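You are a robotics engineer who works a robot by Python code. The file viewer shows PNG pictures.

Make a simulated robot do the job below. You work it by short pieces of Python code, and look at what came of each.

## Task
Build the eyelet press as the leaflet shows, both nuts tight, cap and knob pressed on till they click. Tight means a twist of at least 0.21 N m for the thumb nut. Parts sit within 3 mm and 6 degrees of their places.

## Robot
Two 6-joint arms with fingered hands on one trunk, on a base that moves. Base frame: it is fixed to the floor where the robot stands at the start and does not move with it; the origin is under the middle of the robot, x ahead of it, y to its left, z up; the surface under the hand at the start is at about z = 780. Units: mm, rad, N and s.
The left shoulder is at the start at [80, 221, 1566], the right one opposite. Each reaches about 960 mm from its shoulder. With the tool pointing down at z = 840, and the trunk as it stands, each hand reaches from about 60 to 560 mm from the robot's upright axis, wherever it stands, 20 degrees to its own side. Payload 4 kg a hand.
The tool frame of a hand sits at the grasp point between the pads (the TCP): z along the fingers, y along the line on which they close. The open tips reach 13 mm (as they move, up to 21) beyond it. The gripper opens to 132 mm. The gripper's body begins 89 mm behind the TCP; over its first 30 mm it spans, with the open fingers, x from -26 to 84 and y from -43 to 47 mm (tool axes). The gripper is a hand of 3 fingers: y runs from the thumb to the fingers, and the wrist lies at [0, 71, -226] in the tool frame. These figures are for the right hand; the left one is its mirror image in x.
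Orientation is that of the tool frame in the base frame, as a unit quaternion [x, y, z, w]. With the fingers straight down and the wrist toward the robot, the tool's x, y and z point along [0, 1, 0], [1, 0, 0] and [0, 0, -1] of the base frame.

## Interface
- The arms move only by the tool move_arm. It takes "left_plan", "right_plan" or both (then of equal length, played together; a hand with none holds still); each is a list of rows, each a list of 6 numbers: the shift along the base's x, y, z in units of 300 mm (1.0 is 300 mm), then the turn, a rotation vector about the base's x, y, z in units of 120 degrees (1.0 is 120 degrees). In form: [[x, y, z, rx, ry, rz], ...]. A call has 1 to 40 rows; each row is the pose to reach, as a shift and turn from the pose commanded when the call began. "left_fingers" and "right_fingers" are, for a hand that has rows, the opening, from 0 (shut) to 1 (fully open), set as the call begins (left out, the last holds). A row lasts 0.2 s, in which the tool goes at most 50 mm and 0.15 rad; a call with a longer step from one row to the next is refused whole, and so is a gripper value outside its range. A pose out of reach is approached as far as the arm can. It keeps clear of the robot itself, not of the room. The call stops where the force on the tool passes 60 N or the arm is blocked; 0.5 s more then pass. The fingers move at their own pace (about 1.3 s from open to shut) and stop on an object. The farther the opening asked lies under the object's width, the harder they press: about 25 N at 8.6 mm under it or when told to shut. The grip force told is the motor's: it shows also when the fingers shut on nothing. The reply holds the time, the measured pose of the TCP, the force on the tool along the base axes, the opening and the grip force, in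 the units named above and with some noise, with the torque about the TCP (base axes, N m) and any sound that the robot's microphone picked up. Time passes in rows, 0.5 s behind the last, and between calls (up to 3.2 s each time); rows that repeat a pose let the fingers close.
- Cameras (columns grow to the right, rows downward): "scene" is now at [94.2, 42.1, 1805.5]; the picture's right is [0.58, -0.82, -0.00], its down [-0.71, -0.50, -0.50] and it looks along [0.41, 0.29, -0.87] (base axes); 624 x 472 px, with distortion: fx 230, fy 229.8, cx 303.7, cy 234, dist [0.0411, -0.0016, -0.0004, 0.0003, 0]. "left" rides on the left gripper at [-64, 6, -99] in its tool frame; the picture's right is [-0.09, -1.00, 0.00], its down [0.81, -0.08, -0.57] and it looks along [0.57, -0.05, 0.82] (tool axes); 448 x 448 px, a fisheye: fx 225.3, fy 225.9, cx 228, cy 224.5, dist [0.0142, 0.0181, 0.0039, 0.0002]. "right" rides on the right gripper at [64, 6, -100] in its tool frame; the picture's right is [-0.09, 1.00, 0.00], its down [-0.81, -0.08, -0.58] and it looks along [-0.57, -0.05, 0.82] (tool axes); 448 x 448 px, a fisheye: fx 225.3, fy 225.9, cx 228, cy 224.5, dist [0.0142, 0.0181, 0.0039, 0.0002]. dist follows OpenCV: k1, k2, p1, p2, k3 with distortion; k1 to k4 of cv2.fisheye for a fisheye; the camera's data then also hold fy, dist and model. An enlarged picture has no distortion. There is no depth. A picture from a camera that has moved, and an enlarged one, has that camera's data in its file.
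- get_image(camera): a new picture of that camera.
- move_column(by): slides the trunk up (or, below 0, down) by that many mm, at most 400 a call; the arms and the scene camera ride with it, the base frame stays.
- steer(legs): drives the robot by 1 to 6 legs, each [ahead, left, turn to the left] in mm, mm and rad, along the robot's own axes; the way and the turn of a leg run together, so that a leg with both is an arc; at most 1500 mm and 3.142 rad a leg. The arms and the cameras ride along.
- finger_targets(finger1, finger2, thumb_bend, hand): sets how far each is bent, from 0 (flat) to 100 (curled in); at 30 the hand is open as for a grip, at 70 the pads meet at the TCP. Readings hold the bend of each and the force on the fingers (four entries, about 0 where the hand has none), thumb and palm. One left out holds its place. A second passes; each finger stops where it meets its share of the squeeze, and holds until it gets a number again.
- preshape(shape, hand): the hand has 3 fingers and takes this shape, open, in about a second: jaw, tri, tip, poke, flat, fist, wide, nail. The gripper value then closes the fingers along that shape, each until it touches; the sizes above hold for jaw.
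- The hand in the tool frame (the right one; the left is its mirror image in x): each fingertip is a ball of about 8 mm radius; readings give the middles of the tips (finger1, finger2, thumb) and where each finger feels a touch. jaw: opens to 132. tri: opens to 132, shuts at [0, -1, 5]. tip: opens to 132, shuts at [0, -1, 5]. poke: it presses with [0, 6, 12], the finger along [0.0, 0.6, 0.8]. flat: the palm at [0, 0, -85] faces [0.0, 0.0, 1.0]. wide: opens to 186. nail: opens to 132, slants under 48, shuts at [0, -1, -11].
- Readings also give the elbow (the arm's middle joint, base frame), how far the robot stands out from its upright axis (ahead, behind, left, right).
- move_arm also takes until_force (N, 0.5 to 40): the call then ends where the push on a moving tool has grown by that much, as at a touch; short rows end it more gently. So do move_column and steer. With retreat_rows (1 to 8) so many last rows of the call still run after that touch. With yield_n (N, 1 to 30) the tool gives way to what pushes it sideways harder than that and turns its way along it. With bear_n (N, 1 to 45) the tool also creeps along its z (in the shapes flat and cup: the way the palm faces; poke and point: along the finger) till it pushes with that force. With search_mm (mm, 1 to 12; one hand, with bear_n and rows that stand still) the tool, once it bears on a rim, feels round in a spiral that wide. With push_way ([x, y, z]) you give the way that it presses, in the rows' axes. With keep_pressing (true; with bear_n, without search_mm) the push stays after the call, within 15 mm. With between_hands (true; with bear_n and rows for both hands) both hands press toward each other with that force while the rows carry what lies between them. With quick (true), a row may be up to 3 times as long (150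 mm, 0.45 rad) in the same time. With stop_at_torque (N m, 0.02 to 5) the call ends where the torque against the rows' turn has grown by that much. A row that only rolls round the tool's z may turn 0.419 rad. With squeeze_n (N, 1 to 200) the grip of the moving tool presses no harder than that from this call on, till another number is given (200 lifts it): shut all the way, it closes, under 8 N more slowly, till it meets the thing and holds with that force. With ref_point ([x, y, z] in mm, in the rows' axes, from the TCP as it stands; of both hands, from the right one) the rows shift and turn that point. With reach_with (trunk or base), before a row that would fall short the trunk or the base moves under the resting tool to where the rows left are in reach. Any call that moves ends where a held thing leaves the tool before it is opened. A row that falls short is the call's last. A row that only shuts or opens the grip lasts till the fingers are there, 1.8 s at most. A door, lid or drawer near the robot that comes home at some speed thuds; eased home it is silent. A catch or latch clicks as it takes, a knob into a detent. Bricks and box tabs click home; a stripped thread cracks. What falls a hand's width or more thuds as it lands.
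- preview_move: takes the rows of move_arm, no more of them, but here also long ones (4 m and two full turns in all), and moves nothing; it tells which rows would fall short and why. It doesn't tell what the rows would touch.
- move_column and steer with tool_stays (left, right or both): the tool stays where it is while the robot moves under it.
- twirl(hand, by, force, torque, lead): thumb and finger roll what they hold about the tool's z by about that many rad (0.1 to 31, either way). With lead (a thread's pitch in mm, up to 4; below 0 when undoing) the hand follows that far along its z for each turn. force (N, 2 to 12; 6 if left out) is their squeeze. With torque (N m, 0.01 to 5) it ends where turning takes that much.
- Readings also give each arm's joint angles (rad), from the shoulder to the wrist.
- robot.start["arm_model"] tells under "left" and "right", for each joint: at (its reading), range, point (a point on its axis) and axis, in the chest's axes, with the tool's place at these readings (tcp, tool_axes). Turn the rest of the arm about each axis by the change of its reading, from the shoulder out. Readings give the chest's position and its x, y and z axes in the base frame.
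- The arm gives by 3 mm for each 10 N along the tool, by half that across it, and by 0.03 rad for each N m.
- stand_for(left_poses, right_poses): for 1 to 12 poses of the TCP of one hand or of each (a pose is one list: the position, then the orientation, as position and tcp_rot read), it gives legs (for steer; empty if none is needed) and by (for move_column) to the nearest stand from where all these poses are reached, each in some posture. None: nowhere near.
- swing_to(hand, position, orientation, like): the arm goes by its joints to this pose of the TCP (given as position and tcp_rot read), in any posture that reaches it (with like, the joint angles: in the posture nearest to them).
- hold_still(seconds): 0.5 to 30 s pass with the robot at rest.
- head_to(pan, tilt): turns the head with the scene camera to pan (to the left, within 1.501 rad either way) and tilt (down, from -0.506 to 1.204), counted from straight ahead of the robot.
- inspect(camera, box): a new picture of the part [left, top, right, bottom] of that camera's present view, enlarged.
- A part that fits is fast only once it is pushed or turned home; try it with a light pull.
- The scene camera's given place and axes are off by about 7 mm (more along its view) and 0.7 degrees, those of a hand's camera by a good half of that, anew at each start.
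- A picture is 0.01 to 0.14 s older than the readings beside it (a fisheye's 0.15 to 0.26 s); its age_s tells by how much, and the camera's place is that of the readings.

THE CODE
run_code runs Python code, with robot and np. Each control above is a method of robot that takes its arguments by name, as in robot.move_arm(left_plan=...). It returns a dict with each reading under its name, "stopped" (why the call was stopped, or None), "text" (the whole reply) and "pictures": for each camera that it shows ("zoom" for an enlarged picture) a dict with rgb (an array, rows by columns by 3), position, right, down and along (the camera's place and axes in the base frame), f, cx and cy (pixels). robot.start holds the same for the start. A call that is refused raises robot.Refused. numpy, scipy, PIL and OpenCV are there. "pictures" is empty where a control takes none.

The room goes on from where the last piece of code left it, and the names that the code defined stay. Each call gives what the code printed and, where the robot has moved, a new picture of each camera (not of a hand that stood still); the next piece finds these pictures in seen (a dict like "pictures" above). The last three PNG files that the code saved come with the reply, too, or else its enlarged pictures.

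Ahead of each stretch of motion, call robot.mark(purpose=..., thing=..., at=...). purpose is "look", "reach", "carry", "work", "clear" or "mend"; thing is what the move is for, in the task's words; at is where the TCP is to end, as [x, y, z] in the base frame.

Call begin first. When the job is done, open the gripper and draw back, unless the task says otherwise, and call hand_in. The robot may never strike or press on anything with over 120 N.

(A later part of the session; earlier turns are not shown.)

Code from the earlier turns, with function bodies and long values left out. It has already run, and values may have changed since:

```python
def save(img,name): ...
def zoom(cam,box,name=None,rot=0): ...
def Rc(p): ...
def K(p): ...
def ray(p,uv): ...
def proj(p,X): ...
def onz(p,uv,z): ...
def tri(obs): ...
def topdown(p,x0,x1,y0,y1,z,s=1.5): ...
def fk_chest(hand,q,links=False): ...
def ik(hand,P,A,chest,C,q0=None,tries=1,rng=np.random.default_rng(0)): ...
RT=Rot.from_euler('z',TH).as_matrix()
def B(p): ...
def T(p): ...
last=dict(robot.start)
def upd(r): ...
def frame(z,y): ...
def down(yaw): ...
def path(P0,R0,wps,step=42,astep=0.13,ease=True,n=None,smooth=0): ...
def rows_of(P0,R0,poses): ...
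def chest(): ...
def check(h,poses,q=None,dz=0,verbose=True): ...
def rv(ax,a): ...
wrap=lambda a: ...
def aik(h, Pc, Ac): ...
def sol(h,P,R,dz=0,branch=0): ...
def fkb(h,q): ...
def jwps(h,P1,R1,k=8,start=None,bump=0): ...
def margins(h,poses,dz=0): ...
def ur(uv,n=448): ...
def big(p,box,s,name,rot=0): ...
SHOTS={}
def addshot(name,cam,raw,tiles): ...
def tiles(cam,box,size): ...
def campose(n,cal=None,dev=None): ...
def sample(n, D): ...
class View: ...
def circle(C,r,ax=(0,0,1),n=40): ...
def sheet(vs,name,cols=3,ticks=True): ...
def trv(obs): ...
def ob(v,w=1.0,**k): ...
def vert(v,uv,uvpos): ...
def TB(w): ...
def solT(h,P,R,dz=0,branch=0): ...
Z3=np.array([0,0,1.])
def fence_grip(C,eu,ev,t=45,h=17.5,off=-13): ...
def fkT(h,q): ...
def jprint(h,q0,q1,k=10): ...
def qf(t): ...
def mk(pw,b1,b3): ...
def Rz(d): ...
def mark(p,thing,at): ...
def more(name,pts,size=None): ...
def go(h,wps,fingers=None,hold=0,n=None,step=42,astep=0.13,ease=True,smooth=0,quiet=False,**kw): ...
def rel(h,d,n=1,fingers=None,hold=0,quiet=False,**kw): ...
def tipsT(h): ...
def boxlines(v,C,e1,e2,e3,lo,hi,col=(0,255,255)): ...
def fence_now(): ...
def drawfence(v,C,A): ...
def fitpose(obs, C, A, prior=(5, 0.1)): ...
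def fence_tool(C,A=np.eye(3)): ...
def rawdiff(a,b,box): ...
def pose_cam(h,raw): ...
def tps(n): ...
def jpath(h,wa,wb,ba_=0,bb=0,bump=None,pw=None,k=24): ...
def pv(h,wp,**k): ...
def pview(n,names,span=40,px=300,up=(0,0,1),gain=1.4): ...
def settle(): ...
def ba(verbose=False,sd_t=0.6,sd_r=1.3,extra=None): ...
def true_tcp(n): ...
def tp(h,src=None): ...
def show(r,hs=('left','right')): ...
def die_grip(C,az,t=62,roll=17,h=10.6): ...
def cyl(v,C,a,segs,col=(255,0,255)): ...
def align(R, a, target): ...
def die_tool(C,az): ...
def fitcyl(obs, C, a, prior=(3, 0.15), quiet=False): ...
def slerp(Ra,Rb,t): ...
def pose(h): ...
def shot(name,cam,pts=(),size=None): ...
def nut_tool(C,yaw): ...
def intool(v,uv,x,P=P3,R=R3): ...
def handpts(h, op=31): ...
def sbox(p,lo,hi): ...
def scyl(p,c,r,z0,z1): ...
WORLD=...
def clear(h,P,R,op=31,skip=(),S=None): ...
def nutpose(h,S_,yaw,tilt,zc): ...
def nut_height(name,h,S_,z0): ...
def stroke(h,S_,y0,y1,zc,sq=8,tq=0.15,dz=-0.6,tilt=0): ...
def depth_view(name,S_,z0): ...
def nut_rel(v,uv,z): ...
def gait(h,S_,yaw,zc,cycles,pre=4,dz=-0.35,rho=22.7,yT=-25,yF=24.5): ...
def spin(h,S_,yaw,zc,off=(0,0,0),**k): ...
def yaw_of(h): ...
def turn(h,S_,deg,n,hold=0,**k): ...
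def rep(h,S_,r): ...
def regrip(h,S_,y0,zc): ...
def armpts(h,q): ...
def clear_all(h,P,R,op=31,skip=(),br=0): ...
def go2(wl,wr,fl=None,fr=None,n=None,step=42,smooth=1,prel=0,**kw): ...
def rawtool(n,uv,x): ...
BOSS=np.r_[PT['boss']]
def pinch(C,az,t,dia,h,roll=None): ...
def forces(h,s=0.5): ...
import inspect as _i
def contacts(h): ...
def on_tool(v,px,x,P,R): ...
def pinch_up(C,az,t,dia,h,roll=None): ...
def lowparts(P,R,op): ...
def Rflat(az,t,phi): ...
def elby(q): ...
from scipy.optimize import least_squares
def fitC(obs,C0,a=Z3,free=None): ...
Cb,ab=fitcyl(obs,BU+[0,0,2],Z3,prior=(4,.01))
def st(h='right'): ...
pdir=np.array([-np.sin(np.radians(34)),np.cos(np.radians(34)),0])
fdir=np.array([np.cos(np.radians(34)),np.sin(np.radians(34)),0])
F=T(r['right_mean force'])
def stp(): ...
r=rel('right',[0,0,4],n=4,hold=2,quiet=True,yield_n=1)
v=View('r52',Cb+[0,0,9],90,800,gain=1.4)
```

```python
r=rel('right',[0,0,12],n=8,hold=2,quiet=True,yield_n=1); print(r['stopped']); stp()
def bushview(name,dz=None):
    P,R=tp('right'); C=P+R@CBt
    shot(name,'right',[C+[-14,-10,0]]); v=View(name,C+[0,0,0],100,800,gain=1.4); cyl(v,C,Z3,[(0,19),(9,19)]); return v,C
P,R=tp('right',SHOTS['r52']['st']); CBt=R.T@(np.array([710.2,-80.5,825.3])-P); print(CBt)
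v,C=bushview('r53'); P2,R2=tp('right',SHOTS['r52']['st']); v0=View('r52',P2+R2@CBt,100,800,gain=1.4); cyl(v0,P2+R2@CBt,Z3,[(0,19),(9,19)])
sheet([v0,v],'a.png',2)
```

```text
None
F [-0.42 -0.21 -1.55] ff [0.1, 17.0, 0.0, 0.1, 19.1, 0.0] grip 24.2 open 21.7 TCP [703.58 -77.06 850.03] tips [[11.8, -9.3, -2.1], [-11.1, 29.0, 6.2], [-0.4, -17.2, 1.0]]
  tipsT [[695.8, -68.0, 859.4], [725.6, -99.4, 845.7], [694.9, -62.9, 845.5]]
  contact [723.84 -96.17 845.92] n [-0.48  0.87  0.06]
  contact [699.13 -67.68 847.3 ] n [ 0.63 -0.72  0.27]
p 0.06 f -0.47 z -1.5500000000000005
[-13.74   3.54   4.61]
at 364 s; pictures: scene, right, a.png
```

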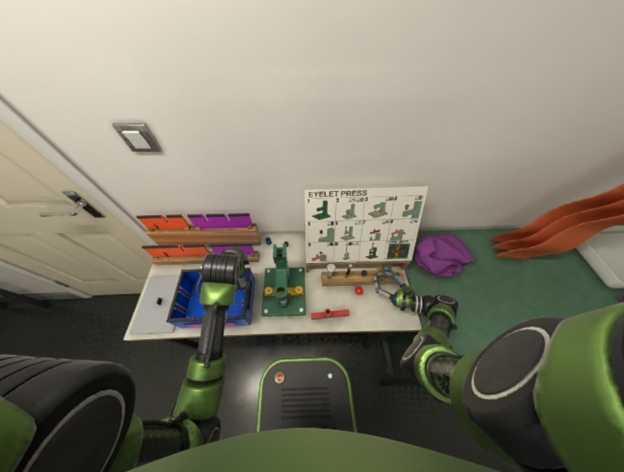

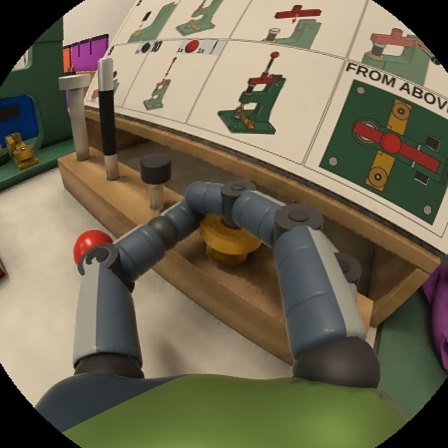

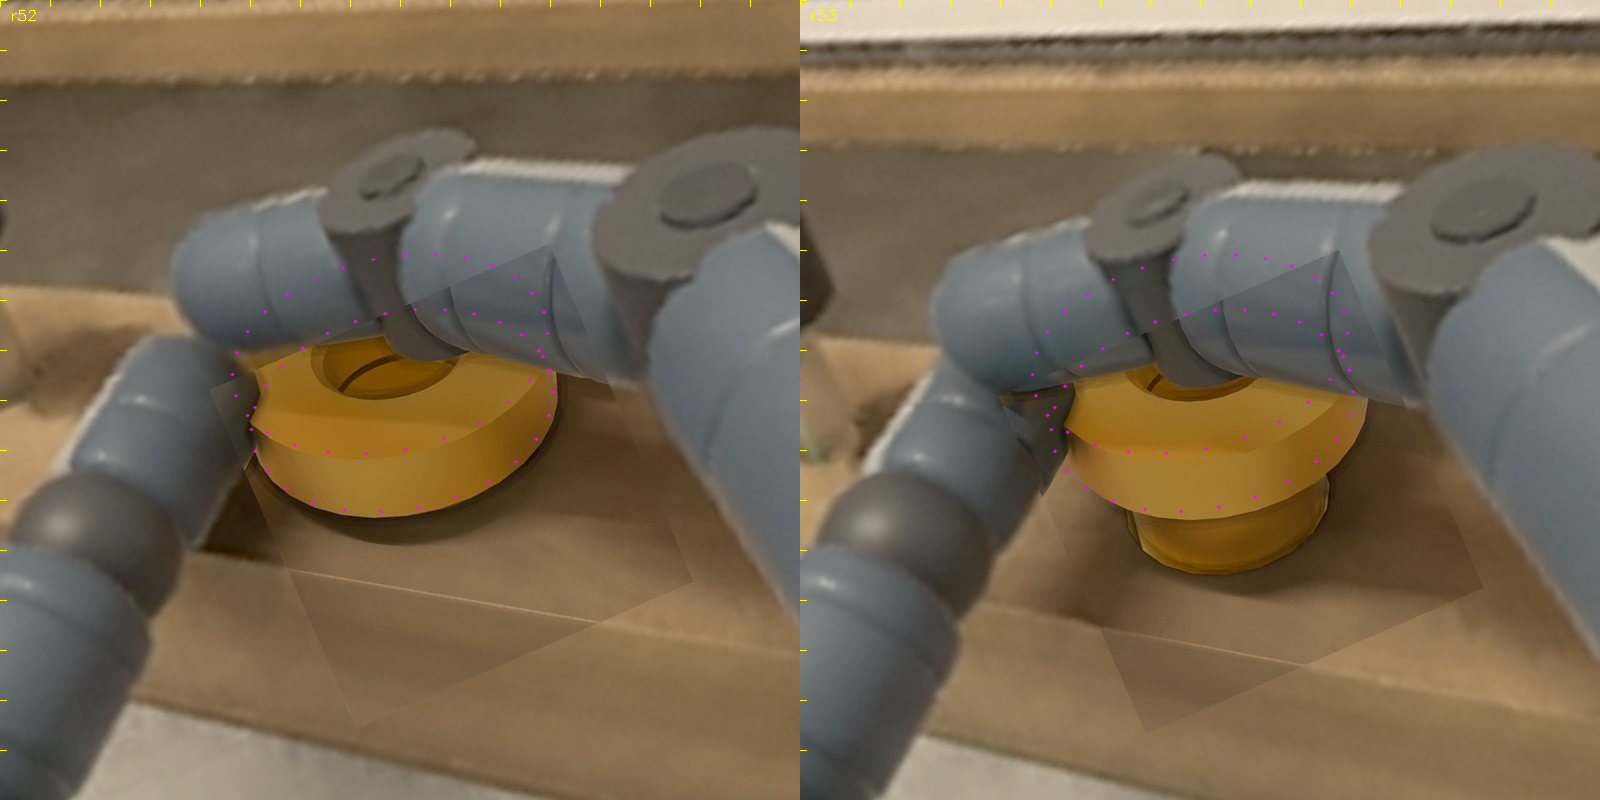

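```python
r=rel('right',[0,0,30],n=12,hold=2,quiet=True,yield_n=1); print(r['stopped']); stp()
P,R=tp('right'); C=P+R@CBt
shot('r54','right',[C+[-14,-10,0],C+[-10,-8,-28]]); v1=View('r54',C+[0,0,-12],120,800,gain=1.4); cyl(v1,C,Z3,[(0,19),(9,19),(-35,13)])
shot('s54','scene',[C]); v2=View('s54',C+[0,0,-12],160,800); cyl(v2,C,Z3,[(0,19),(9,19),(-35,13)])
sheet([v1,v2],'a.png',2)
```

```text
None
F [ 0.32 -0.24 -1.31] ff [0.0, 17.0, 0.1, 0.0, 19.0, 0.0] grip 25.2 open 21.7 TCP [703.78 -76.77 879.51] tips [[11.8, -9.3, -2.1], [-11.1, 29.0, 6.2], [-0.4, -17.2, 1.0]]
  tipsT [[696.0, -67.7, 888.9], [725.8, -99.1, 875.2], [695.1, -62.6, 875.0]]
  contact [723.4  -95.55 875.91] n [-0.56  0.81  0.16]
  contact [698.43 -68.16 875.86] n [ 0.51 -0.85  0.14]
p -0.38 f 0.13 z -1.3100000000000003
at 367 s; pictures: scene, right, a.png
```

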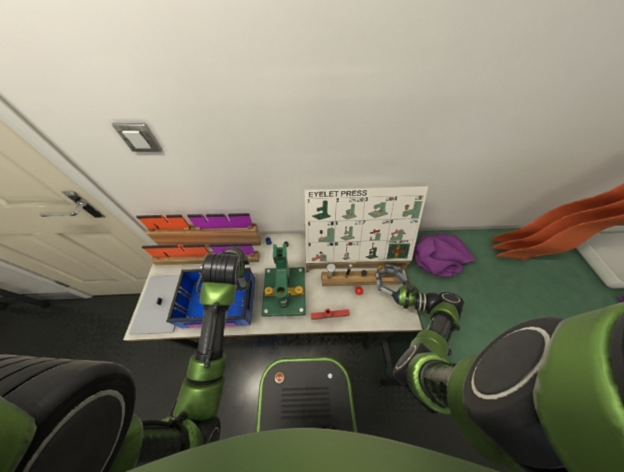

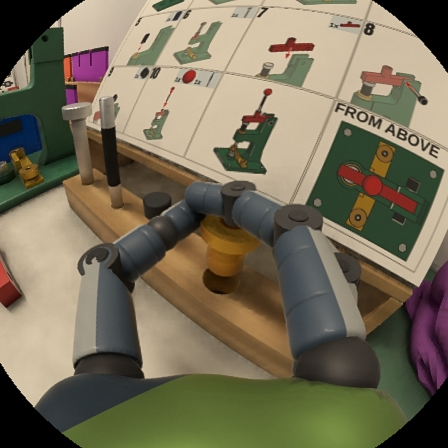

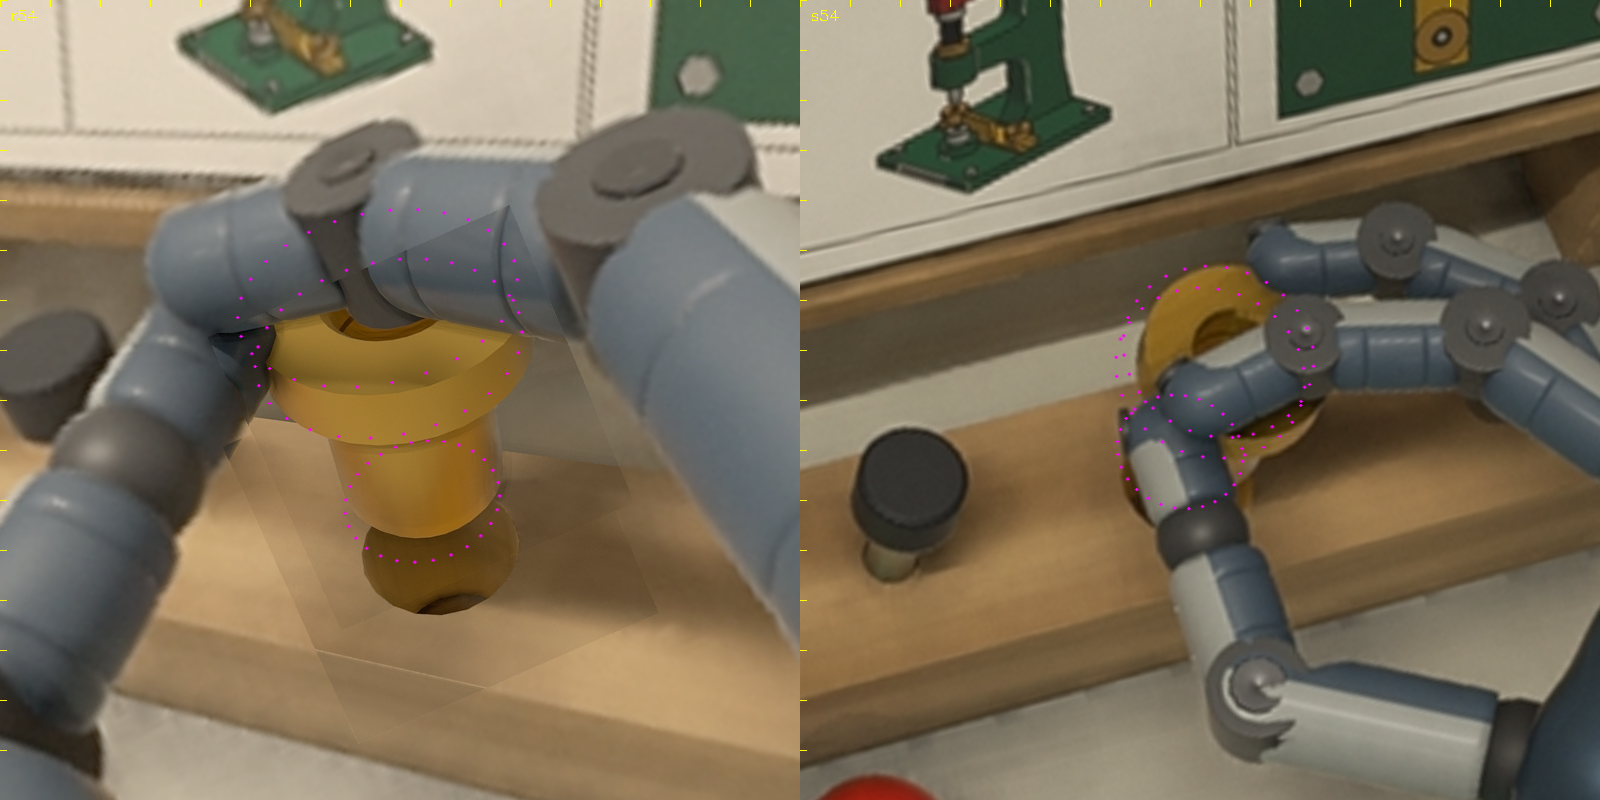

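```python
P0,R0=tp('right'); CBt=R0.T@(P0+R0@CBt+fdir*0+(-pdir)*1.3+[0,0,-.5]-P0); print(CBt)
def bpose(C,az): R=Rz(az-34)@R0; return np.array(C,float)-R@CBt,R
E=bpose(BOSS+[0,0,42],45)
wp=[bpose([695,-78,895],34),bpose([665,-20,940],38),bpose([640,100,972],46),bpose([622,240,980],48),bpose(BOSS+[0,-8,48],45),E]
ps=path(*pose('right'),[TB(w) for w in wp],step=36)
for P,R in ps:
    P=T(P);R=RT.T@R; m,q=solT('right',P,R,0,0); C=P+R@CBt
    bs=np.array([np.r_[C+[0,0,-20],15],np.r_[C+[0,0,4],20]])
    print(P,round(m,2),clear_all('right',P,R,30),clear('right',np.zeros(3),np.eye(3),S=bs),round(elby(q)),q)
pv('right',wp,step=36)
```

```text
[-14.53   4.68   4.65]
[694.89 -74.94 895.2 ] 0.03 (32.6, 'leaflet') (26.2, 'leaflet') -266 [ 0.85  0.03  0.    1.15  1.13 -1.98 -0.68]
[680.64 -60.45 918.44] -0.02 (55.9, 'pin') (34.2, 'pin') -243 [ 0.85 -0.04  0.    1.31  1.16 -2.03 -0.6 ]
[668.   -36.49 937.2 ] -0.05 (66.4, 'rod') (40.5, 'pin') -223 [ 0.82 -0.12  0.    1.44  1.19 -2.06 -0.54]
[656.21 -11.51 954.49] -0.07 (63.6, 'rod') (53.7, 'rod') -205 [ 0.79 -0.18  0.    1.56  1.21 -2.07 -0.49]
[649.53  19.65 962.88] -0.04 (53.2, 'rod') (39.1, 'rod') -193 [ 0.72 -0.24  0.    1.63  1.24 -2.05 -0.46]
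[642.85  50.8  971.27] -0.01 (49.4, 'rod') (38.5, 'rod') -185 [ 0.65 -0.28  0.    1.69  1.26 -2.02 -0.42]
[636.17  81.96 979.65] 0.03 (59.7, 'rod') (54.1, 'rod') -181 [ 0.56 -0.33  0.    1.75  1.28 -1.98 -0.39]
[630.29 113.59 985.91] 0.1 (73.2, 'ram') (54.1, 'ram') -181 [ 0.46 -0.37  0.    1.8   1.3  -1.91 -0.36]
[626.07 146.22 987.78] 0.21 (76.3, 'ram') (61.9, 'ram') -187 [ 0.33 -0.41  0.    1.83  1.32 -1.79 -0.34]
[621.84 178.84 989.65] 0.34 (84.6, 'ram') (79.1, 'ram') -199 [ 0.19 -0.43  0.    1.86  1.34 -1.67 -0.31]
[617.62 211.47 991.51] 0.48 (67.3, 'boss') (61.1, 'boss') -217 [ 0.04 -0.45  0.    1.87  1.37 -1.53 -0.28]
[613.5 244.1 993.2] 0.63 (53.6, 'boss') (33.7, 'boss') -236 [-0.11 -0.46  0.    1.88  1.38 -1.38 -0.25]
[611.67 276.92 990.95] 0.69 (46.9, 'boss') (14.7, 'boss') -259 [-0.3  -0.46  0.    1.87  1.4  -1.17 -0.22]
[610.5  298.23 989.43] 0.7 (45.7, 'boss') (12.8, 'boss') -271 [-0.41 -0.45  0.    1.86  1.41 -1.04 -0.19]
[610.5  306.14 983.5 ] 0.72 (40.1, 'boss') (6.9, 'boss') -273 [-0.45 -0.43  0.    1.84  1.43 -1.   -0.2 ]
15 right hand would fall short: row 2, 3, 4, 5, 6, 9, 10, 11, 12, 13, 14, 15 (row 2: joint 5 at its end (1 is at the shoulder); short by 17.0 mm and 0.017 rad; another postu
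at 367 s; pictures: scene
```

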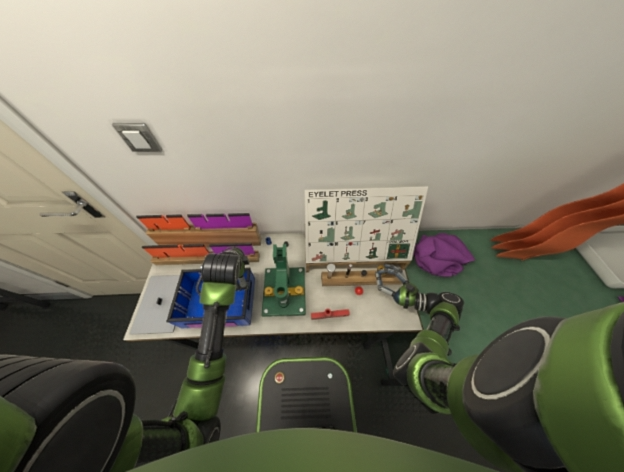

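```python
def chk(h,wp,op=30,obj=None,step=36,br=0,**k):
    ps=path(*pose(h),[TB(w) for w in wp],step=step,**k)
    for P,R in ps:
        P=T(P);R=RT.T@R; m,q=solT(h,P,R,0,br)
        oc=None if obj is None else clear(h,P,R,S=obj)
        print(P.round(0),None if m is None else round(m,2),clear_all(h,P,R,op,br=br),oc,None if q is None else (round(elby(q)),q))
    return pv(h,wp,step=step,**k)
OB=np.array([np.r_[CBt+R0.T@np.array([0,0,-18]),15],np.r_[CBt+R0.T@np.array([0,0,4]),20]])
wp=[bpose([718,-76,905],30),bpose([742,-45,958],24),bpose([765,30,985],26),bpose([740,130,988],34),bpose([660,220,984],42),bpose(BOSS+[0,-10,48],45),E]
chk('right',wp,obj=OB)
```

```text
[707. -74. 897.] 0.07 (24.4, 'leaflet') (17.8, 'leaflet') (-264, array([ 0.82,  0.03,  0.  ,  1.15,  1.17, -1.94, -0.65]))
[715. -66. 927.] 0.11 (37.4, 'leaflet') (23.0, 'leaflet') (-242, array([ 0.79, -0.05,  0.  ,  1.34,  1.24, -1.9 , -0.52]))
[727. -50. 953.] 0.19 (40.9, 'leaflet') (29.0, 'leaflet') (-225, array([ 0.73, -0.11,  0.  ,  1.48,  1.3 , -1.82, -0.4 ]))
[738. -30. 974.] 0.27 (42.5, 'leaflet') (30.2, 'leaflet') (-214, array([ 0.66, -0.15,  0.  ,  1.59,  1.33, -1.73, -0.31]))
[747.  -1. 985.] 0.34 (39.8, 'leaflet') (27.7, 'leaflet') (-210, array([ 0.57, -0.18,  0.  ,  1.64,  1.35, -1.67, -0.26]))
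[756.  29. 996.] 0.41 (37.1, 'leaflet') (25.1, 'leaflet') (-209, array([ 0.47, -0.19,  0.  ,  1.69,  1.36, -1.59, -0.22]))
[752.  60. 999.] 0.45 (41.7, 'leaflet') (30.3, 'leaflet') (-208, array([ 0.4 , -0.22,  0.  ,  1.72,  1.36, -1.56, -0.2 ]))
[ 744.   92. 1000.] 0.48 (48.6, 'leaflet') (37.7, 'leaflet') (-208, array([ 0.32, -0.24,  0.  ,  1.75,  1.36, -1.52, -0.2 ]))
[ 735.  123. 1001.] 0.52 (55.4, 'leaflet') (45.1, 'leaflet') (-210, array([ 0.23, -0.26,  0.  ,  1.76,  1.37, -1.49, -0.19]))
[ 718.  150. 1001.] 0.55 (69.4, 'leaflet') (45.4, 'ram') (-211, array([ 0.17, -0.3 ,  0.  ,  1.79,  1.37, -1.46, -0.19]))
[ 696.  174. 1000.] 0.58 (75.8, 'ram') (52.9, 'ram') (-214, array([ 0.1 , -0.34,  0.  ,  1.82,  1.37, -1.43, -0.2 ]))
[674. 199. 998.] 0.62 (65.9, 'fork') (68.7, 'fork') (-219, array([ 0.03, -0.38,  0.  ,  1.85,  1.38, -1.39, -0.21]))
[652. 223. 997.] 0.67 (61.5, 'boss') (55.5, 'fork') (-229, array([-0.06, -0.42,  0.  ,  1.87,  1.38, -1.34, -0.21]))
[636. 251. 994.] 0.69 (49.8, 'boss') (34.5, 'arm') (-244, array([-0.19, -0.44,  0.  ,  1.87,  1.39, -1.23, -0.21]))
[620. 279. 991.] 0.7 (45.9, 'boss') (17.0, 'boss') (-261, array([-0.32, -0.45,  0.  ,  1.87,  1.41, -1.12, -0.2 ]))
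[610. 298. 989.] 0.7 (44.8, 'boss') (14.0, 'boss') (-271, array([-0.41, -0.45,  0.  ,  1.86,  1.42, -1.04, -0.2 ]))
[610. 306. 984.] 0.72 (40.1, 'boss') (8.9, 'boss') (-273, array([-0.45, -0.43,  0.  ,  1.84,  1.43, -1.  , -0.2 ]))
17 every row is in reach
at 367 s; pictures: scene
```

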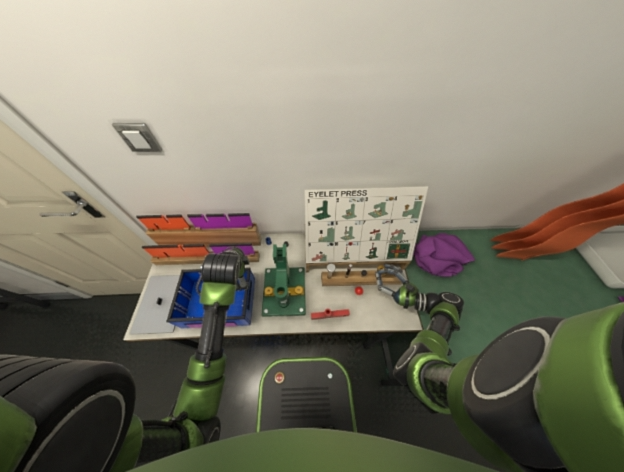

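```python
mark('carry','brass bush',E[0])
r=go('right',wp,step=26,smooth=1,hold=2); settle(); stp()
P,R=tp('right'); C=P+R@CBt
shot('r55','right',[C+[-14,-14,0],C+[-8,-8,-28],BOSS+[-8,-8,0]]); v1=View('r55',C+[0,0,-20],120,800,gain=1.4)
shot('l55','left',[C+[0,0,0],BOSS+[0,0,8]]); v2=View('l55',C+[0,0,-20],120,800,gain=1.4)
for v in (v1,v2): cyl(v,C,Z3,[(0,19),(9,19),(-29,12.8)]); cyl(v,BOSS,Z3,[(0,24),(0,14.85)],(0,255,255))
sheet([v1,v2],'a.png',2)
```

```text
t 371.8 stopped None
right T [609.31 307.07 984.81] (read [609.67 307.27 984.9 ] ) y [ 0.7  -0.68  0.24] z [ 0.71  0.7  -0.07] F [-0.17 -0.47 -0.6 ] M [ 0.01  0.02 -0.03] open 21.7 grip 24.8 ff [0.1, 17.1, 0.0, 0.0, 19.0, 0.1] touch [None, [-9.7, 25.0, 6.7], [-0.9, -10.8, -0.2]] q [-0.46 -0.45  0.    1.85  1.43 -0.99 -0.2 ]
F [ 0.5  -0.08 -1.77] ff [0.0, 17.0, 0.0, 0.0, 19.0, 0.0] grip 24.8 open 21.7 TCP [609.26 307.2  984.89] tips [[11.8, -9.3, -2.1], [-11.1, 29.0, 6.2], [-0.4, -17.2, 1.0]]
  tipsT [[599.9, 314.6, 994.2], [635.1, 289.5, 980.6], [598.0, 319.5, 980.3]]
  contact [632.63 292.   980.46] n [-0.71  0.71 -0.04]
  contact [602.26 314.69 980.88] n [ 0.66 -0.75  0.09]
p -0.35 f 0.37 z -1.7700000000000005
at 372 s; pictures: scene, right, a.png
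```

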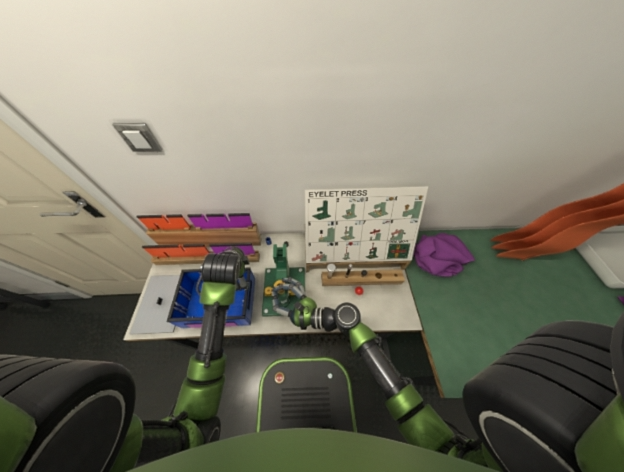

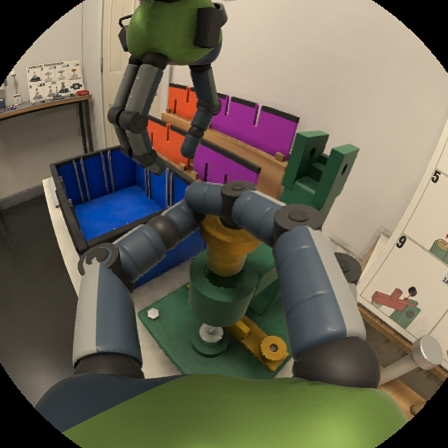

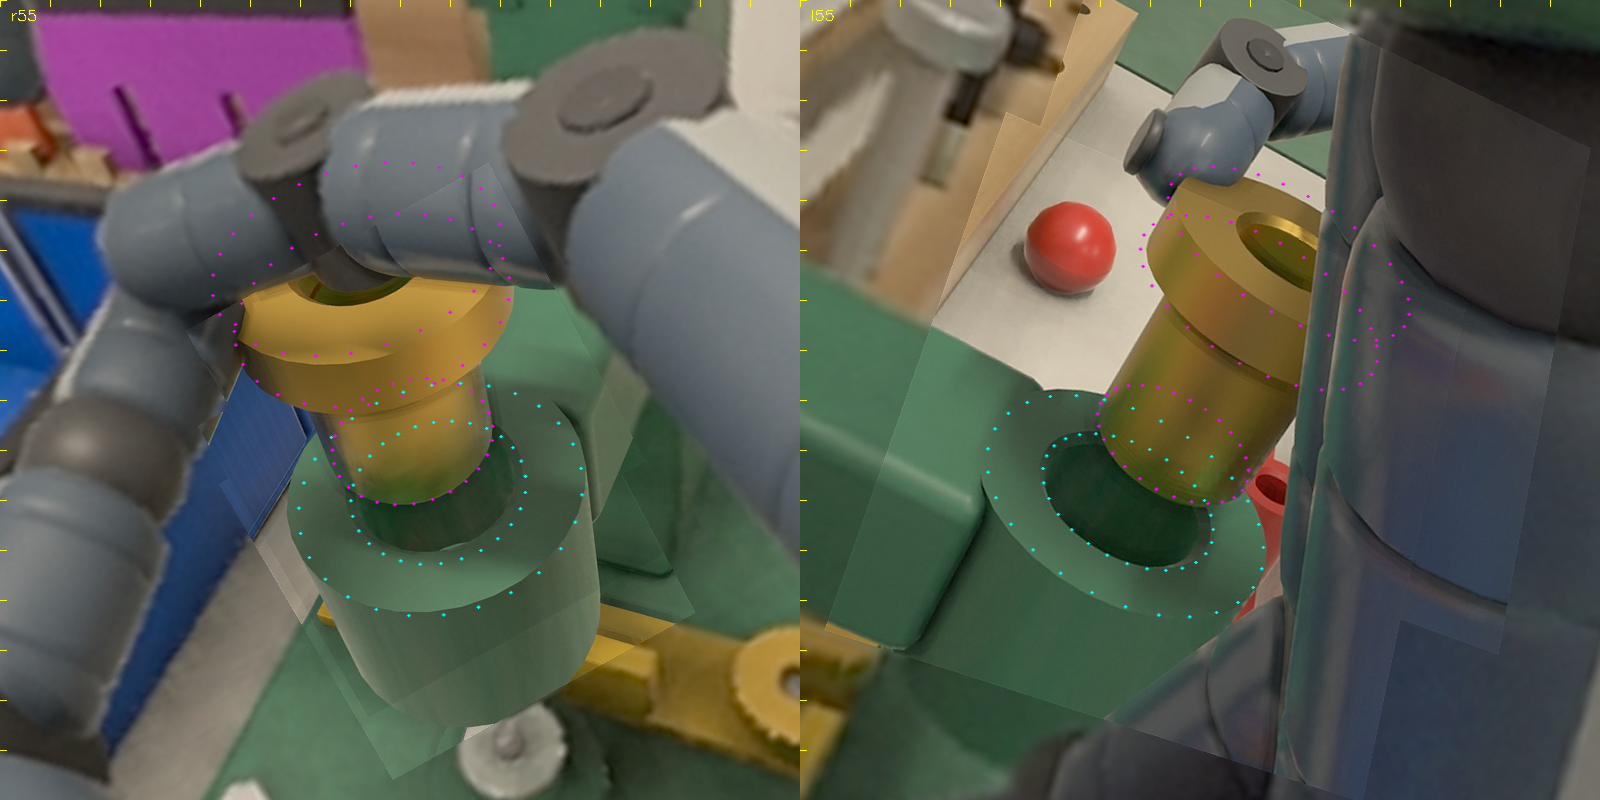

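```python
oR=[('c',v1,(0,24),p,.3) for p in [(288,510),(410,611),(520,582),(586,480),(555,400),(325,580)]]+[('c',v1,(0,14.85),p,.3) for p in [(425,553),(349,510),(516,480)]]
oL=[('c',v2,(0,24),p,.3) for p in [(181,480),(250,390),(380,615),(465,540),(260,572)]]+[('c',v2,(0,14.85),p,.3) for p in [(243,478),(355,568),(411,520),(290,432)]]
bR,_=fitcyl(oR,BOSS,Z3,prior=(2,.003)); bL,_=fitcyl(oL,BOSS,Z3,prior=(2,.003))
sR=[('c',v1,(-29,12.8),p,.3) for p in [(400,505),(345,482),(480,462)]]+[('s',v1,12.8,p,.2) for p in [(492,420),(323,425)]]+[('c',v1,(0,19),p,.3) for p in [(340,414),(270,392),(440,383)]]+[('c',v1,(9,19),p,.3) for p in [(320,364),(400,348),(260,354)]]+[('s',v1,19,(514,295),.3)]
sL=[('c',v2,(-29,12.8),p,.3) for p in [(400,506),(345,485),(440,485)]]+[('s',v2,12.8,p,.2) for p in [(330,362),(470,452),(362,303)]]+[('c',v2,(0,19),p,.3) for p in [(346,250),(420,345),(480,378)]]+[('c',v2,(9,19),p,.3) for p in [(420,266),(500,316),(440,177)]]
cR,aR=fitcyl(sR,C,Z3,prior=(3,.1)); cL,aL=fitcyl(sL,C,Z3,prior=(3,.1))
print('tip-boss R',cR-29*aR-bR,'L',cL-29*aL-bL,'flange-boss',cR-bR,cL-bL)
```

```text
C [616.65 301.65 934.51] axis [-0.07 -0.01 57.3 ] shift [-2.12 -1.42  6.31] maxres 4.4 +- [0.39 0.3  0.73 0.17 0.17]
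C [619.45 305.45 930.3 ] axis [ 0.05  0.01 57.3 ] shift [0.68 2.39 2.09] maxres 2.7 +- [0.19 0.95 0.75 0.17 0.17]
C [618.22 304.48 970.13] axis [-1.46 -0.4  57.28] shift [ 0.71  0.4  -1.47] maxres 1.6 +- [0.72 0.57 1.07 0.53 0.55]
C [616.46 301.73 969.86] axis [-1.34 -3.59 57.17] shift [-1.06 -2.35 -1.73] maxres 2.1 +- [0.17 1.01 0.62 0.49 0.51]
tip-boss R [2.32 3.04 6.62] L [-2.31 -1.91 10.63] flange-boss [ 1.58  2.83 35.61] [-2.99 -3.72 39.56]
at 372 s; pictures: none, as the robot has not moved
```

```python
def jfit(objs,par,off=1.2,quiet=False):
    """objs: {name:(C,a,prior_pos,prior_ang,obs)}; obs sizes may be names in par={name:(val,sigma)}; each view but the first gets a free shift"""
    views=[]
    for o in objs.values():
        for ob_ in o[4]:
            if ob_[1].n not in views: views.append(ob_[1].n)
    pn=list(par); no=len(objs); nv=len(views)-1
    def un(x):
        out={}
        for i,(k,(C,a,_,_,_)) in enumerate(objs.items()):
            a=np.array(a,float); e1=np.cross(a,[0,1,0] if abs(a[1])<.8 else [1,0,0]); e1/=np.linalg.norm(e1); e2=np.cross(a,e1); y=x[5*i:5*i+5]; b=a+y[3]*e1+y[4]*e2; out[k]=(np.array(C,float)+y[:3],b/np.linalg.norm(b))
        pv_={k:par[k][0]+x[5*no+i] for i,k in enumerate(pn)}; sh={views[0]:np.zeros(3)}
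        for i,k in enumerate(views[1:]): sh[k]=x[5*no+len(pn)+3*i:][:3]
        return out,pv_,sh
    def res(x):
        o_,pv_,sh=un(x); out=[]; g=lambda m:(-pv_[m[1:]] if m[0]=='-' else pv_[m]) if isinstance(m,str) else m
        for k,(_,_,_,_,obs) in objs.items():
            for kk,v,m,uv,s in obs:
                c,b=o_[k]; c=c+sh[v.n]; o,d=v.ray(uv); sc=np.linalg.norm(c-o)/v.f
                if kk=='p': out+=list((v.pr(c+b*g(m))[0]-uv)*sc/s)
                elif kk=='s': n=np.cross(d,b); n/=np.linalg.norm(n); out.append((abs((c-o)@n)-g(m))/s)
                elif kk=='b': out.append((np.linalg.norm(np.cross(c-o,d))/np.linalg.norm(d)-g(m))/s)
                else:
                    q=v.pr(circle(c+b*g(m[0]),g(m[1]),b,240)); i=np.argmin(((q-uv)**2).sum(1)); t=q[(i+1)%240]-q[i-1]; t/=np.linalg.norm(t)+1e-9
                    out.append((t[0]*(uv[1]-q[i,1])-t[1]*(uv[0]-q[i,0]))*sc/s)
        pr=[]
        for i,o in enumerate(objs.values()): pr+=list(x[5*i:5*i+3]/o[2])+list(x[5*i+3:5*i+5]/o[3])
        pr+=[x[5*no+i]/par[k][1] for i,k in enumerate(pn)]+list(x[5*no+len(pn):]/off)
        return np.r_[out,pr]
    n=5*no+len(pn)+3*nv; s=least_squares(res,np.zeros(n),x_scale=[1,1,1,.02,.02]*no+[1]*(n-5*no),loss='soft_l1'); o_,pv_,sh=un(s.x)
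    if not quiet:
        for k,(c,b) in o_.items(): print(k,c,'axis',b*57.3)
        print({k:round(float(x),2) for k,x in pv_.items()},sh,'res',np.round(s.fun[:-n],1))
    return o_,pv_,sh
def sub(obs,mp): return [(k,v,(tuple(mp.get(x,x) for x in m) if isinstance(m,tuple) else mp.get(m,m)),p,s) for k,v,m,p,s in obs]
o_,pr_,sh=jfit({'boss':(BOSS,Z3,2,.003,sub(oR+oL,{24:'Rb',14.85:'Rc'})),'bush':(C,Z3,3,.1,sub(sR+sL,{-29:'-L',12.8:'Rs'}))},{'Rb':(24,1),'Rc':(14.85,1),'L':(29,3),'Rs':(12.8,.7)})
cB,aB=o_['bush']; bb=o_['boss'][0]; print('tip-boss',cB-aB*pr_['L']-bb,'flange-boss',cB-bb)
```

```text
boss [619.33 303.57 930.12] axis [-0.01 -0.06 57.3 ]
bush [616.68 303.13 972.37] axis [-1.66 -1.52 57.26]
{'Rb': 24.97, 'Rc': 14.7, 'L': 29.74, 'Rs': 12.54} {'r55': array([0., 0., 0.]), 'l55': array([-0.18, -0.16, -1.31])} res [ 0.3  0.1  0.7  0.4  1.9 -0.3  0.1  0.8 -2.8  1.  -0.5 -2.2 -1.  -1.9 -0.3  0.9  0.2 -0.4  0.2  0.5 -1.2  1.  -1.9  0.8 -0.4 -1.9  0.4 -0.4  1.3 -0.4 -0.1  0.  -1.  -1.5  1.4  0.8  1.3 -0.  -0.3
 -0.1 -2.5 -2.4]
tip-boss [-1.79  0.35 12.54] flange-boss [-2.65 -0.44 42.25]
at 372 s; pictures: none, as the robot has not moved
```

```python
P,R=tp('right')
mark('carry','brass bush',P+[2.4,0,-42])
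rows=[list(np.r_[B(np.array(d))/300,0,0,0]) for d in [(1.5,0,-3),(2.2,-.1,-7),(2.2,-.1,-11)]]
r=upd(robot.move_arm(right_plan=rows+rows[-1:]))
r=rel('right',[0,0,-35],n=12,until_force=5,yield_n=1.5); stp()
```

```text
t 376.3 stopped stopped in row 12 (right hand): the force on the tool changed by as much as was asked; the commanded pose now lies on the row's line, as far along as the tool got
right T [611.9  307.12 942.77] (read [611.99 307.83 942.7 ] ) y [ 0.7  -0.68  0.24] z [ 0.71  0.7  -0.07] F [-0.82  0.39  0.7 ] M [-0.05  0.02  0.01] open 21.7 grip 24.9 ff [0.0, 17.1, 0.0, 0.0, 19.4, 0.0] touch [None, [-9.2, 24.2, 5.4], [-1.2, -11.0, 2.0]] q [-0.46 -0.4   0.    1.7   1.5  -0.98 -0.34]
F [ 0.5  -0.08 -1.77] ff [0.0, 17.1, 0.0, 0.0, 19.4, 0.0] grip 24.9 open 21.7 TCP [611.9  307.12 942.77] tips [[11.8, -9.3, -2.1], [-11.1, 29.0, 6.2], [0.6, -16.3, 1.5]]
  tipsT [[602.5, 314.5, 952.1], [637.8, 289.4, 938.5], [601.5, 319.3, 939.3]]
  contact [633.68 292.53 939.29] n [-0.79  0.59  0.14]
  contact [605.8  315.69 938.82] n [ 0.76 -0.65 -0.09]
p -0.35 f 0.37 z -1.7700000000000005
at 376 s; pictures: scene, right
```

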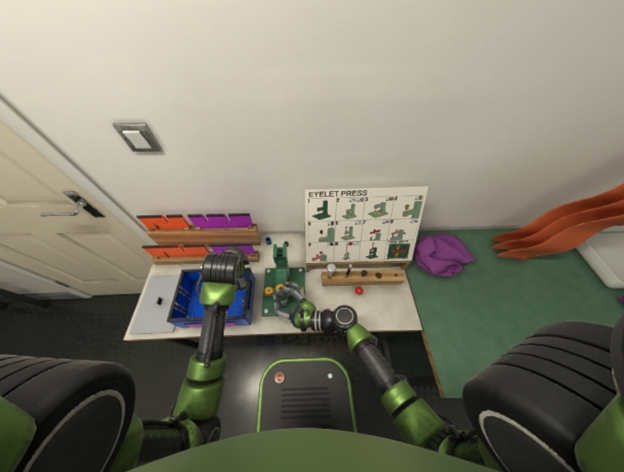

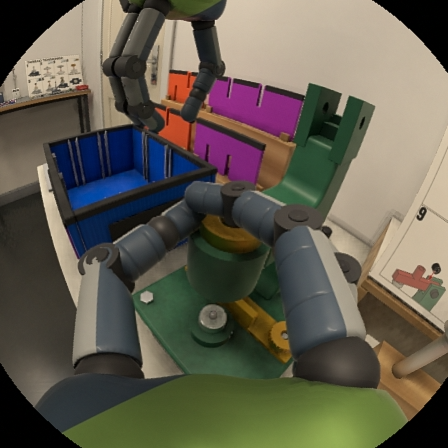

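```python
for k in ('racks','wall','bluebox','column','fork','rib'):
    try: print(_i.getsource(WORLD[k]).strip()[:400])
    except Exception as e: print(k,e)
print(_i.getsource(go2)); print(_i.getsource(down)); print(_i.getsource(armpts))
for yaw in (-75,-45,-20,0,20):
    print(yaw,[ (lambda m,q:(None if q is None else (round(m,2),round(elby(q)))))(*solT('right',np.array(P,float),down(yaw),0,0)) for P in ([710,117.5,906],[710,117.5,1000],[660,220,1100],[618.5,303,1100],[618.5,303,980])],solT('right',np.array([618.5,303,1100.]),down(yaw),0,0)[1])
SP=np.array([901.5,379.8,781.]); CAP=np.array([888.4,299,781.])
shot('s56','scene',[SP+[0,-30,20]]); v=View('s56',SP+[-20,0,20],330,900); cyl(v,SP,Z3,[(0,12),(34,12)]); cyl(v,CAP,Z3,[(0,11),(17,11)])
for X in ([955,300,781],[955,400,781],[888,417,781],[803,417,781],[848,417,781],[888,417,1006],[803,417,913],[848,417,913]): v.cross(X)
sheet([v],'a.png',1)
```

```text
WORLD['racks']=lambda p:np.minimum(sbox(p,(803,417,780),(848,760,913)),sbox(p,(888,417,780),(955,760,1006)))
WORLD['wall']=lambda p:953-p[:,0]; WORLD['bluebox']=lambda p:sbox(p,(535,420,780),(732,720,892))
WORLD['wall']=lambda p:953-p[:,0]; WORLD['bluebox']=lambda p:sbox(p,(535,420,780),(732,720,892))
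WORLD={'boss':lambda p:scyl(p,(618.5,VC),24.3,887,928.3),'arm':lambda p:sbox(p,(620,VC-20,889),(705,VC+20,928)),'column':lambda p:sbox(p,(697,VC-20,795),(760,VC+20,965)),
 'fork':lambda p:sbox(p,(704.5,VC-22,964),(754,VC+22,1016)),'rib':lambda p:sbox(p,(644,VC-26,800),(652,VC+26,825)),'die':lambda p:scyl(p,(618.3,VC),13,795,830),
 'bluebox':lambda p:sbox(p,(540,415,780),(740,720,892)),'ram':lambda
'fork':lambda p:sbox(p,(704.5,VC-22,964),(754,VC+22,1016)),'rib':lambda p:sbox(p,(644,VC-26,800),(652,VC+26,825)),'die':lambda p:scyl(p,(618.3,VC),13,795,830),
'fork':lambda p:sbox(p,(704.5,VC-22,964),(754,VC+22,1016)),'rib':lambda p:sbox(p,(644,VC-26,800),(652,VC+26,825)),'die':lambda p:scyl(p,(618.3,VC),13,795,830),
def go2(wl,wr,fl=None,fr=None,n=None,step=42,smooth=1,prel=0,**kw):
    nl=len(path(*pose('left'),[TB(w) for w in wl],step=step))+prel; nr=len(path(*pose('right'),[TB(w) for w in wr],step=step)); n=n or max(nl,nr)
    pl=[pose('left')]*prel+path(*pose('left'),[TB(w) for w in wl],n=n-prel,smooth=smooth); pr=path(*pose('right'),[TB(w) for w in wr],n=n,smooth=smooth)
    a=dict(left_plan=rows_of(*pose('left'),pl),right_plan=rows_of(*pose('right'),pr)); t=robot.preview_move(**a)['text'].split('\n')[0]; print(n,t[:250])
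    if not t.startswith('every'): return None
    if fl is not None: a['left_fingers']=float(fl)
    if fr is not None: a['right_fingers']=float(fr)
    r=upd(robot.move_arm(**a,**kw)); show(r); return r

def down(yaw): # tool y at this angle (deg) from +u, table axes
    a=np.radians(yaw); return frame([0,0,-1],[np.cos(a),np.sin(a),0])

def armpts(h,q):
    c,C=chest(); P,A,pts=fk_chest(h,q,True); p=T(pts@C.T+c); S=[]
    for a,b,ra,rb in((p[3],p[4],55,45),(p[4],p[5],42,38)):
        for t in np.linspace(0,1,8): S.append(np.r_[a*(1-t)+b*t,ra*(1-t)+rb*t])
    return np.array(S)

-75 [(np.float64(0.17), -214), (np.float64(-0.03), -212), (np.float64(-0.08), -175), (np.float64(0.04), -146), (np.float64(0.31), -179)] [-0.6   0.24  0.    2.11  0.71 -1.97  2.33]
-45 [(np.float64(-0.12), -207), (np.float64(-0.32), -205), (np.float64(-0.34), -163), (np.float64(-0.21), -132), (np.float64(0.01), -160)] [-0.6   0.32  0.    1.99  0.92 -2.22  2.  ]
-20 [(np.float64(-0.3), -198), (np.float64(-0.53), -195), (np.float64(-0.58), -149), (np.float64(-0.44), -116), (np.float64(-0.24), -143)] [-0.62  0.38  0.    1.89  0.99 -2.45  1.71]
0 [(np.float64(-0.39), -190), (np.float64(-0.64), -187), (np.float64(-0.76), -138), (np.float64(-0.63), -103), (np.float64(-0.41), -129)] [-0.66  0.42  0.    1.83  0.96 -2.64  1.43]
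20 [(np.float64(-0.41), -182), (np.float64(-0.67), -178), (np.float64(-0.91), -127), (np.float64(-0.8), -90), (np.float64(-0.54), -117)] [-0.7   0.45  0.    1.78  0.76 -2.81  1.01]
at 376 s; pictures: a.png
```

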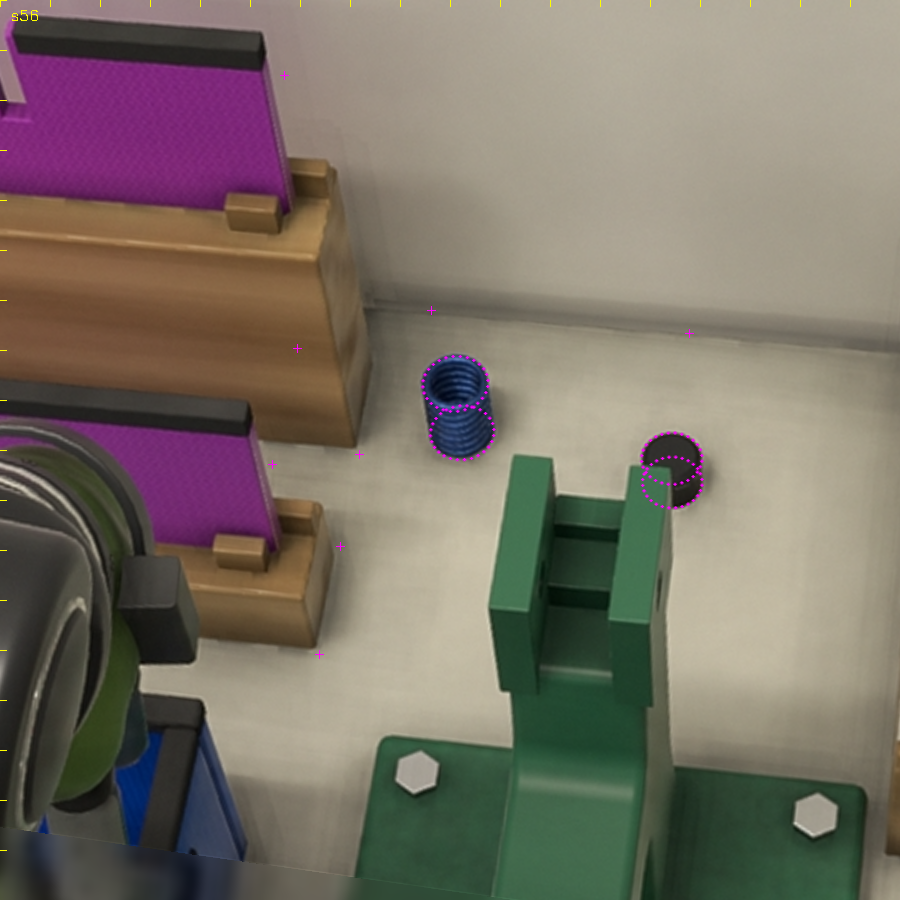

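```python
WORLD['racks']=lambda p:np.minimum(np.minimum(sbox(p,(803,417,780),(848,760,830)),sbox(p,(818,424,780),(848,760,915))),np.minimum(sbox(p,(888,417,780),(955,760,925)),sbox(p,(905,424,780),(955,760,1008))))
def ori(yaw,a=0,b=0): return down(yaw)@rv([0,1,0],np.radians(a))@rv([1,0,0],np.radians(b))
def mq(h,P,R,br):
    m,q=solT(h,np.array(P,float),R,0,br); return (-9,None) if q is None else (m,q)
print('ram')
for yaw in (-90,-105,-120,-140,-160,180,160):
    for br in (0,1):
        o=[mq('right',P,down(yaw),br) for P in ([710,117.5,906],[710,117.5,1000],[660,220,1100],[618.5,303,1100],[618.5,303,980])]
        if min(x[0] for x in o)>0: print(yaw,br,[(round(float(m),2),round(elby(q))) for m,q in o],o[0][1],o[3][1])
print('spring'); res=[]
for yaw in range(-180,180,15):
    for a in (-30,-20,-10,0,10,20,30):
        for b in (-20,-10,0,10,20):
            R=ori(yaw,a,b); P=SP+[0,0,24]-R@[0,0,4]
            c=clear('left',P,R,36,skip=('table',))
            if c[0]<2: continue
            for br in (0,1):
                m,q=mq('left',P,R,br)
                if m>0.08:
                    c2=clear_all('left',P,R,36,skip=('table',),br=br)
                    if c2[0]>2: res.append((np.hypot(a,b),yaw,a,b,br,round(float(m),2),c2,q))
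res.sort(key=lambda x:x[0])
for x in res[:40]: print(x[1:])
```

```text
ram
-90 0 [(0.33, -216), (0.12, -214), (0.04, -179), (0.15, -152), (0.45, -187)] [-0.09  0.05  0.    1.74  0.7  -1.68  1.78] [-0.63  0.2   0.    2.16  0.57 -1.86  2.51]
-90 1 [(0.33, -216), (0.12, -214), (0.04, -179), (0.15, -152), (0.27, -187)] [-0.09  0.05  0.    1.74 -2.44  1.68 -1.36] [-0.63  0.2   0.    2.16 -2.57  1.86 -0.63]
-105 0 [(0.49, -217), (0.27, -215), (0.15, -181), (0.23, -155), (0.44, -193)] [-0.1   0.    0.    1.79  0.64 -1.52  2.  ] [-0.66  0.17  0.    2.2   0.41 -1.77  2.7 ]
-105 1 [(0.37, -217), (0.27, -215), (0.15, -181), (0.13, -155), (0.12, -193)] [-0.1   0.    0.    1.79 -2.5   1.52 -1.15] [-0.66  0.17  0.    2.2  -2.74  1.77 -0.44]
-120 0 [(0.64, -218), (0.41, -215), (0.23, -182), (0.09, -156), (0.17, -196)] [-0.13 -0.04  0.    1.84  0.55 -1.36  2.23] [-0.7   0.15  0.    2.23  0.22 -1.72  2.91]
180 0 [(0.2, -219), (0.14, -211), (0.22, -165), (0.16, -130), (0.47, -177)] [-0.32 -0.09  0.    1.89 -0.22 -1.14 -2.8 ] [-0.89  0.2   0.    2.17 -0.55 -1.84 -2.54]
160 0 [(0.6, -214), (0.48, -205), (0.1, -152), (0.02, -114), (0.29, -159)] [-0.38 -0.06  0.    1.86 -0.46 -1.28 -2.4 ] [-0.92  0.24  0.    2.1  -0.74 -1.99 -2.3 ]
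160 1 [(0.18, -214), (0.16, -205), (0.1, -152), (0.02, -114), (0.29, -159)] [-0.38 -0.06  0.    1.86  2.68  1.28  0.74] [-0.92  0.24  0.    2.1   2.4   1.99  0.84]
spring
(-15, 0, -20, 0, 0.28, (3.0, 'racks'), array([-0.12,  0.79,  0.  ,  0.32, -0.05, -1.46, -0.13]))
(0, 0, -20, 0, 0.28, (6.6, 'wall'), array([-0.13,  0.79,  0.  ,  0.32,  0.04, -1.46,  0.11]))
(15, 0, -20, 0, 0.24, (4.6, 'wall'), array([-0.13,  0.81,  0.  ,  0.28,  0.13, -1.42,  0.35]))
(-15, 10, -20, 0, 0.34, (7.1, 'wall'), array([-0.19,  0.75,  0.  ,  0.38, -0.19, -1.48,  0.01]))
at 376 s; pictures: none, as the robot has not moved
```

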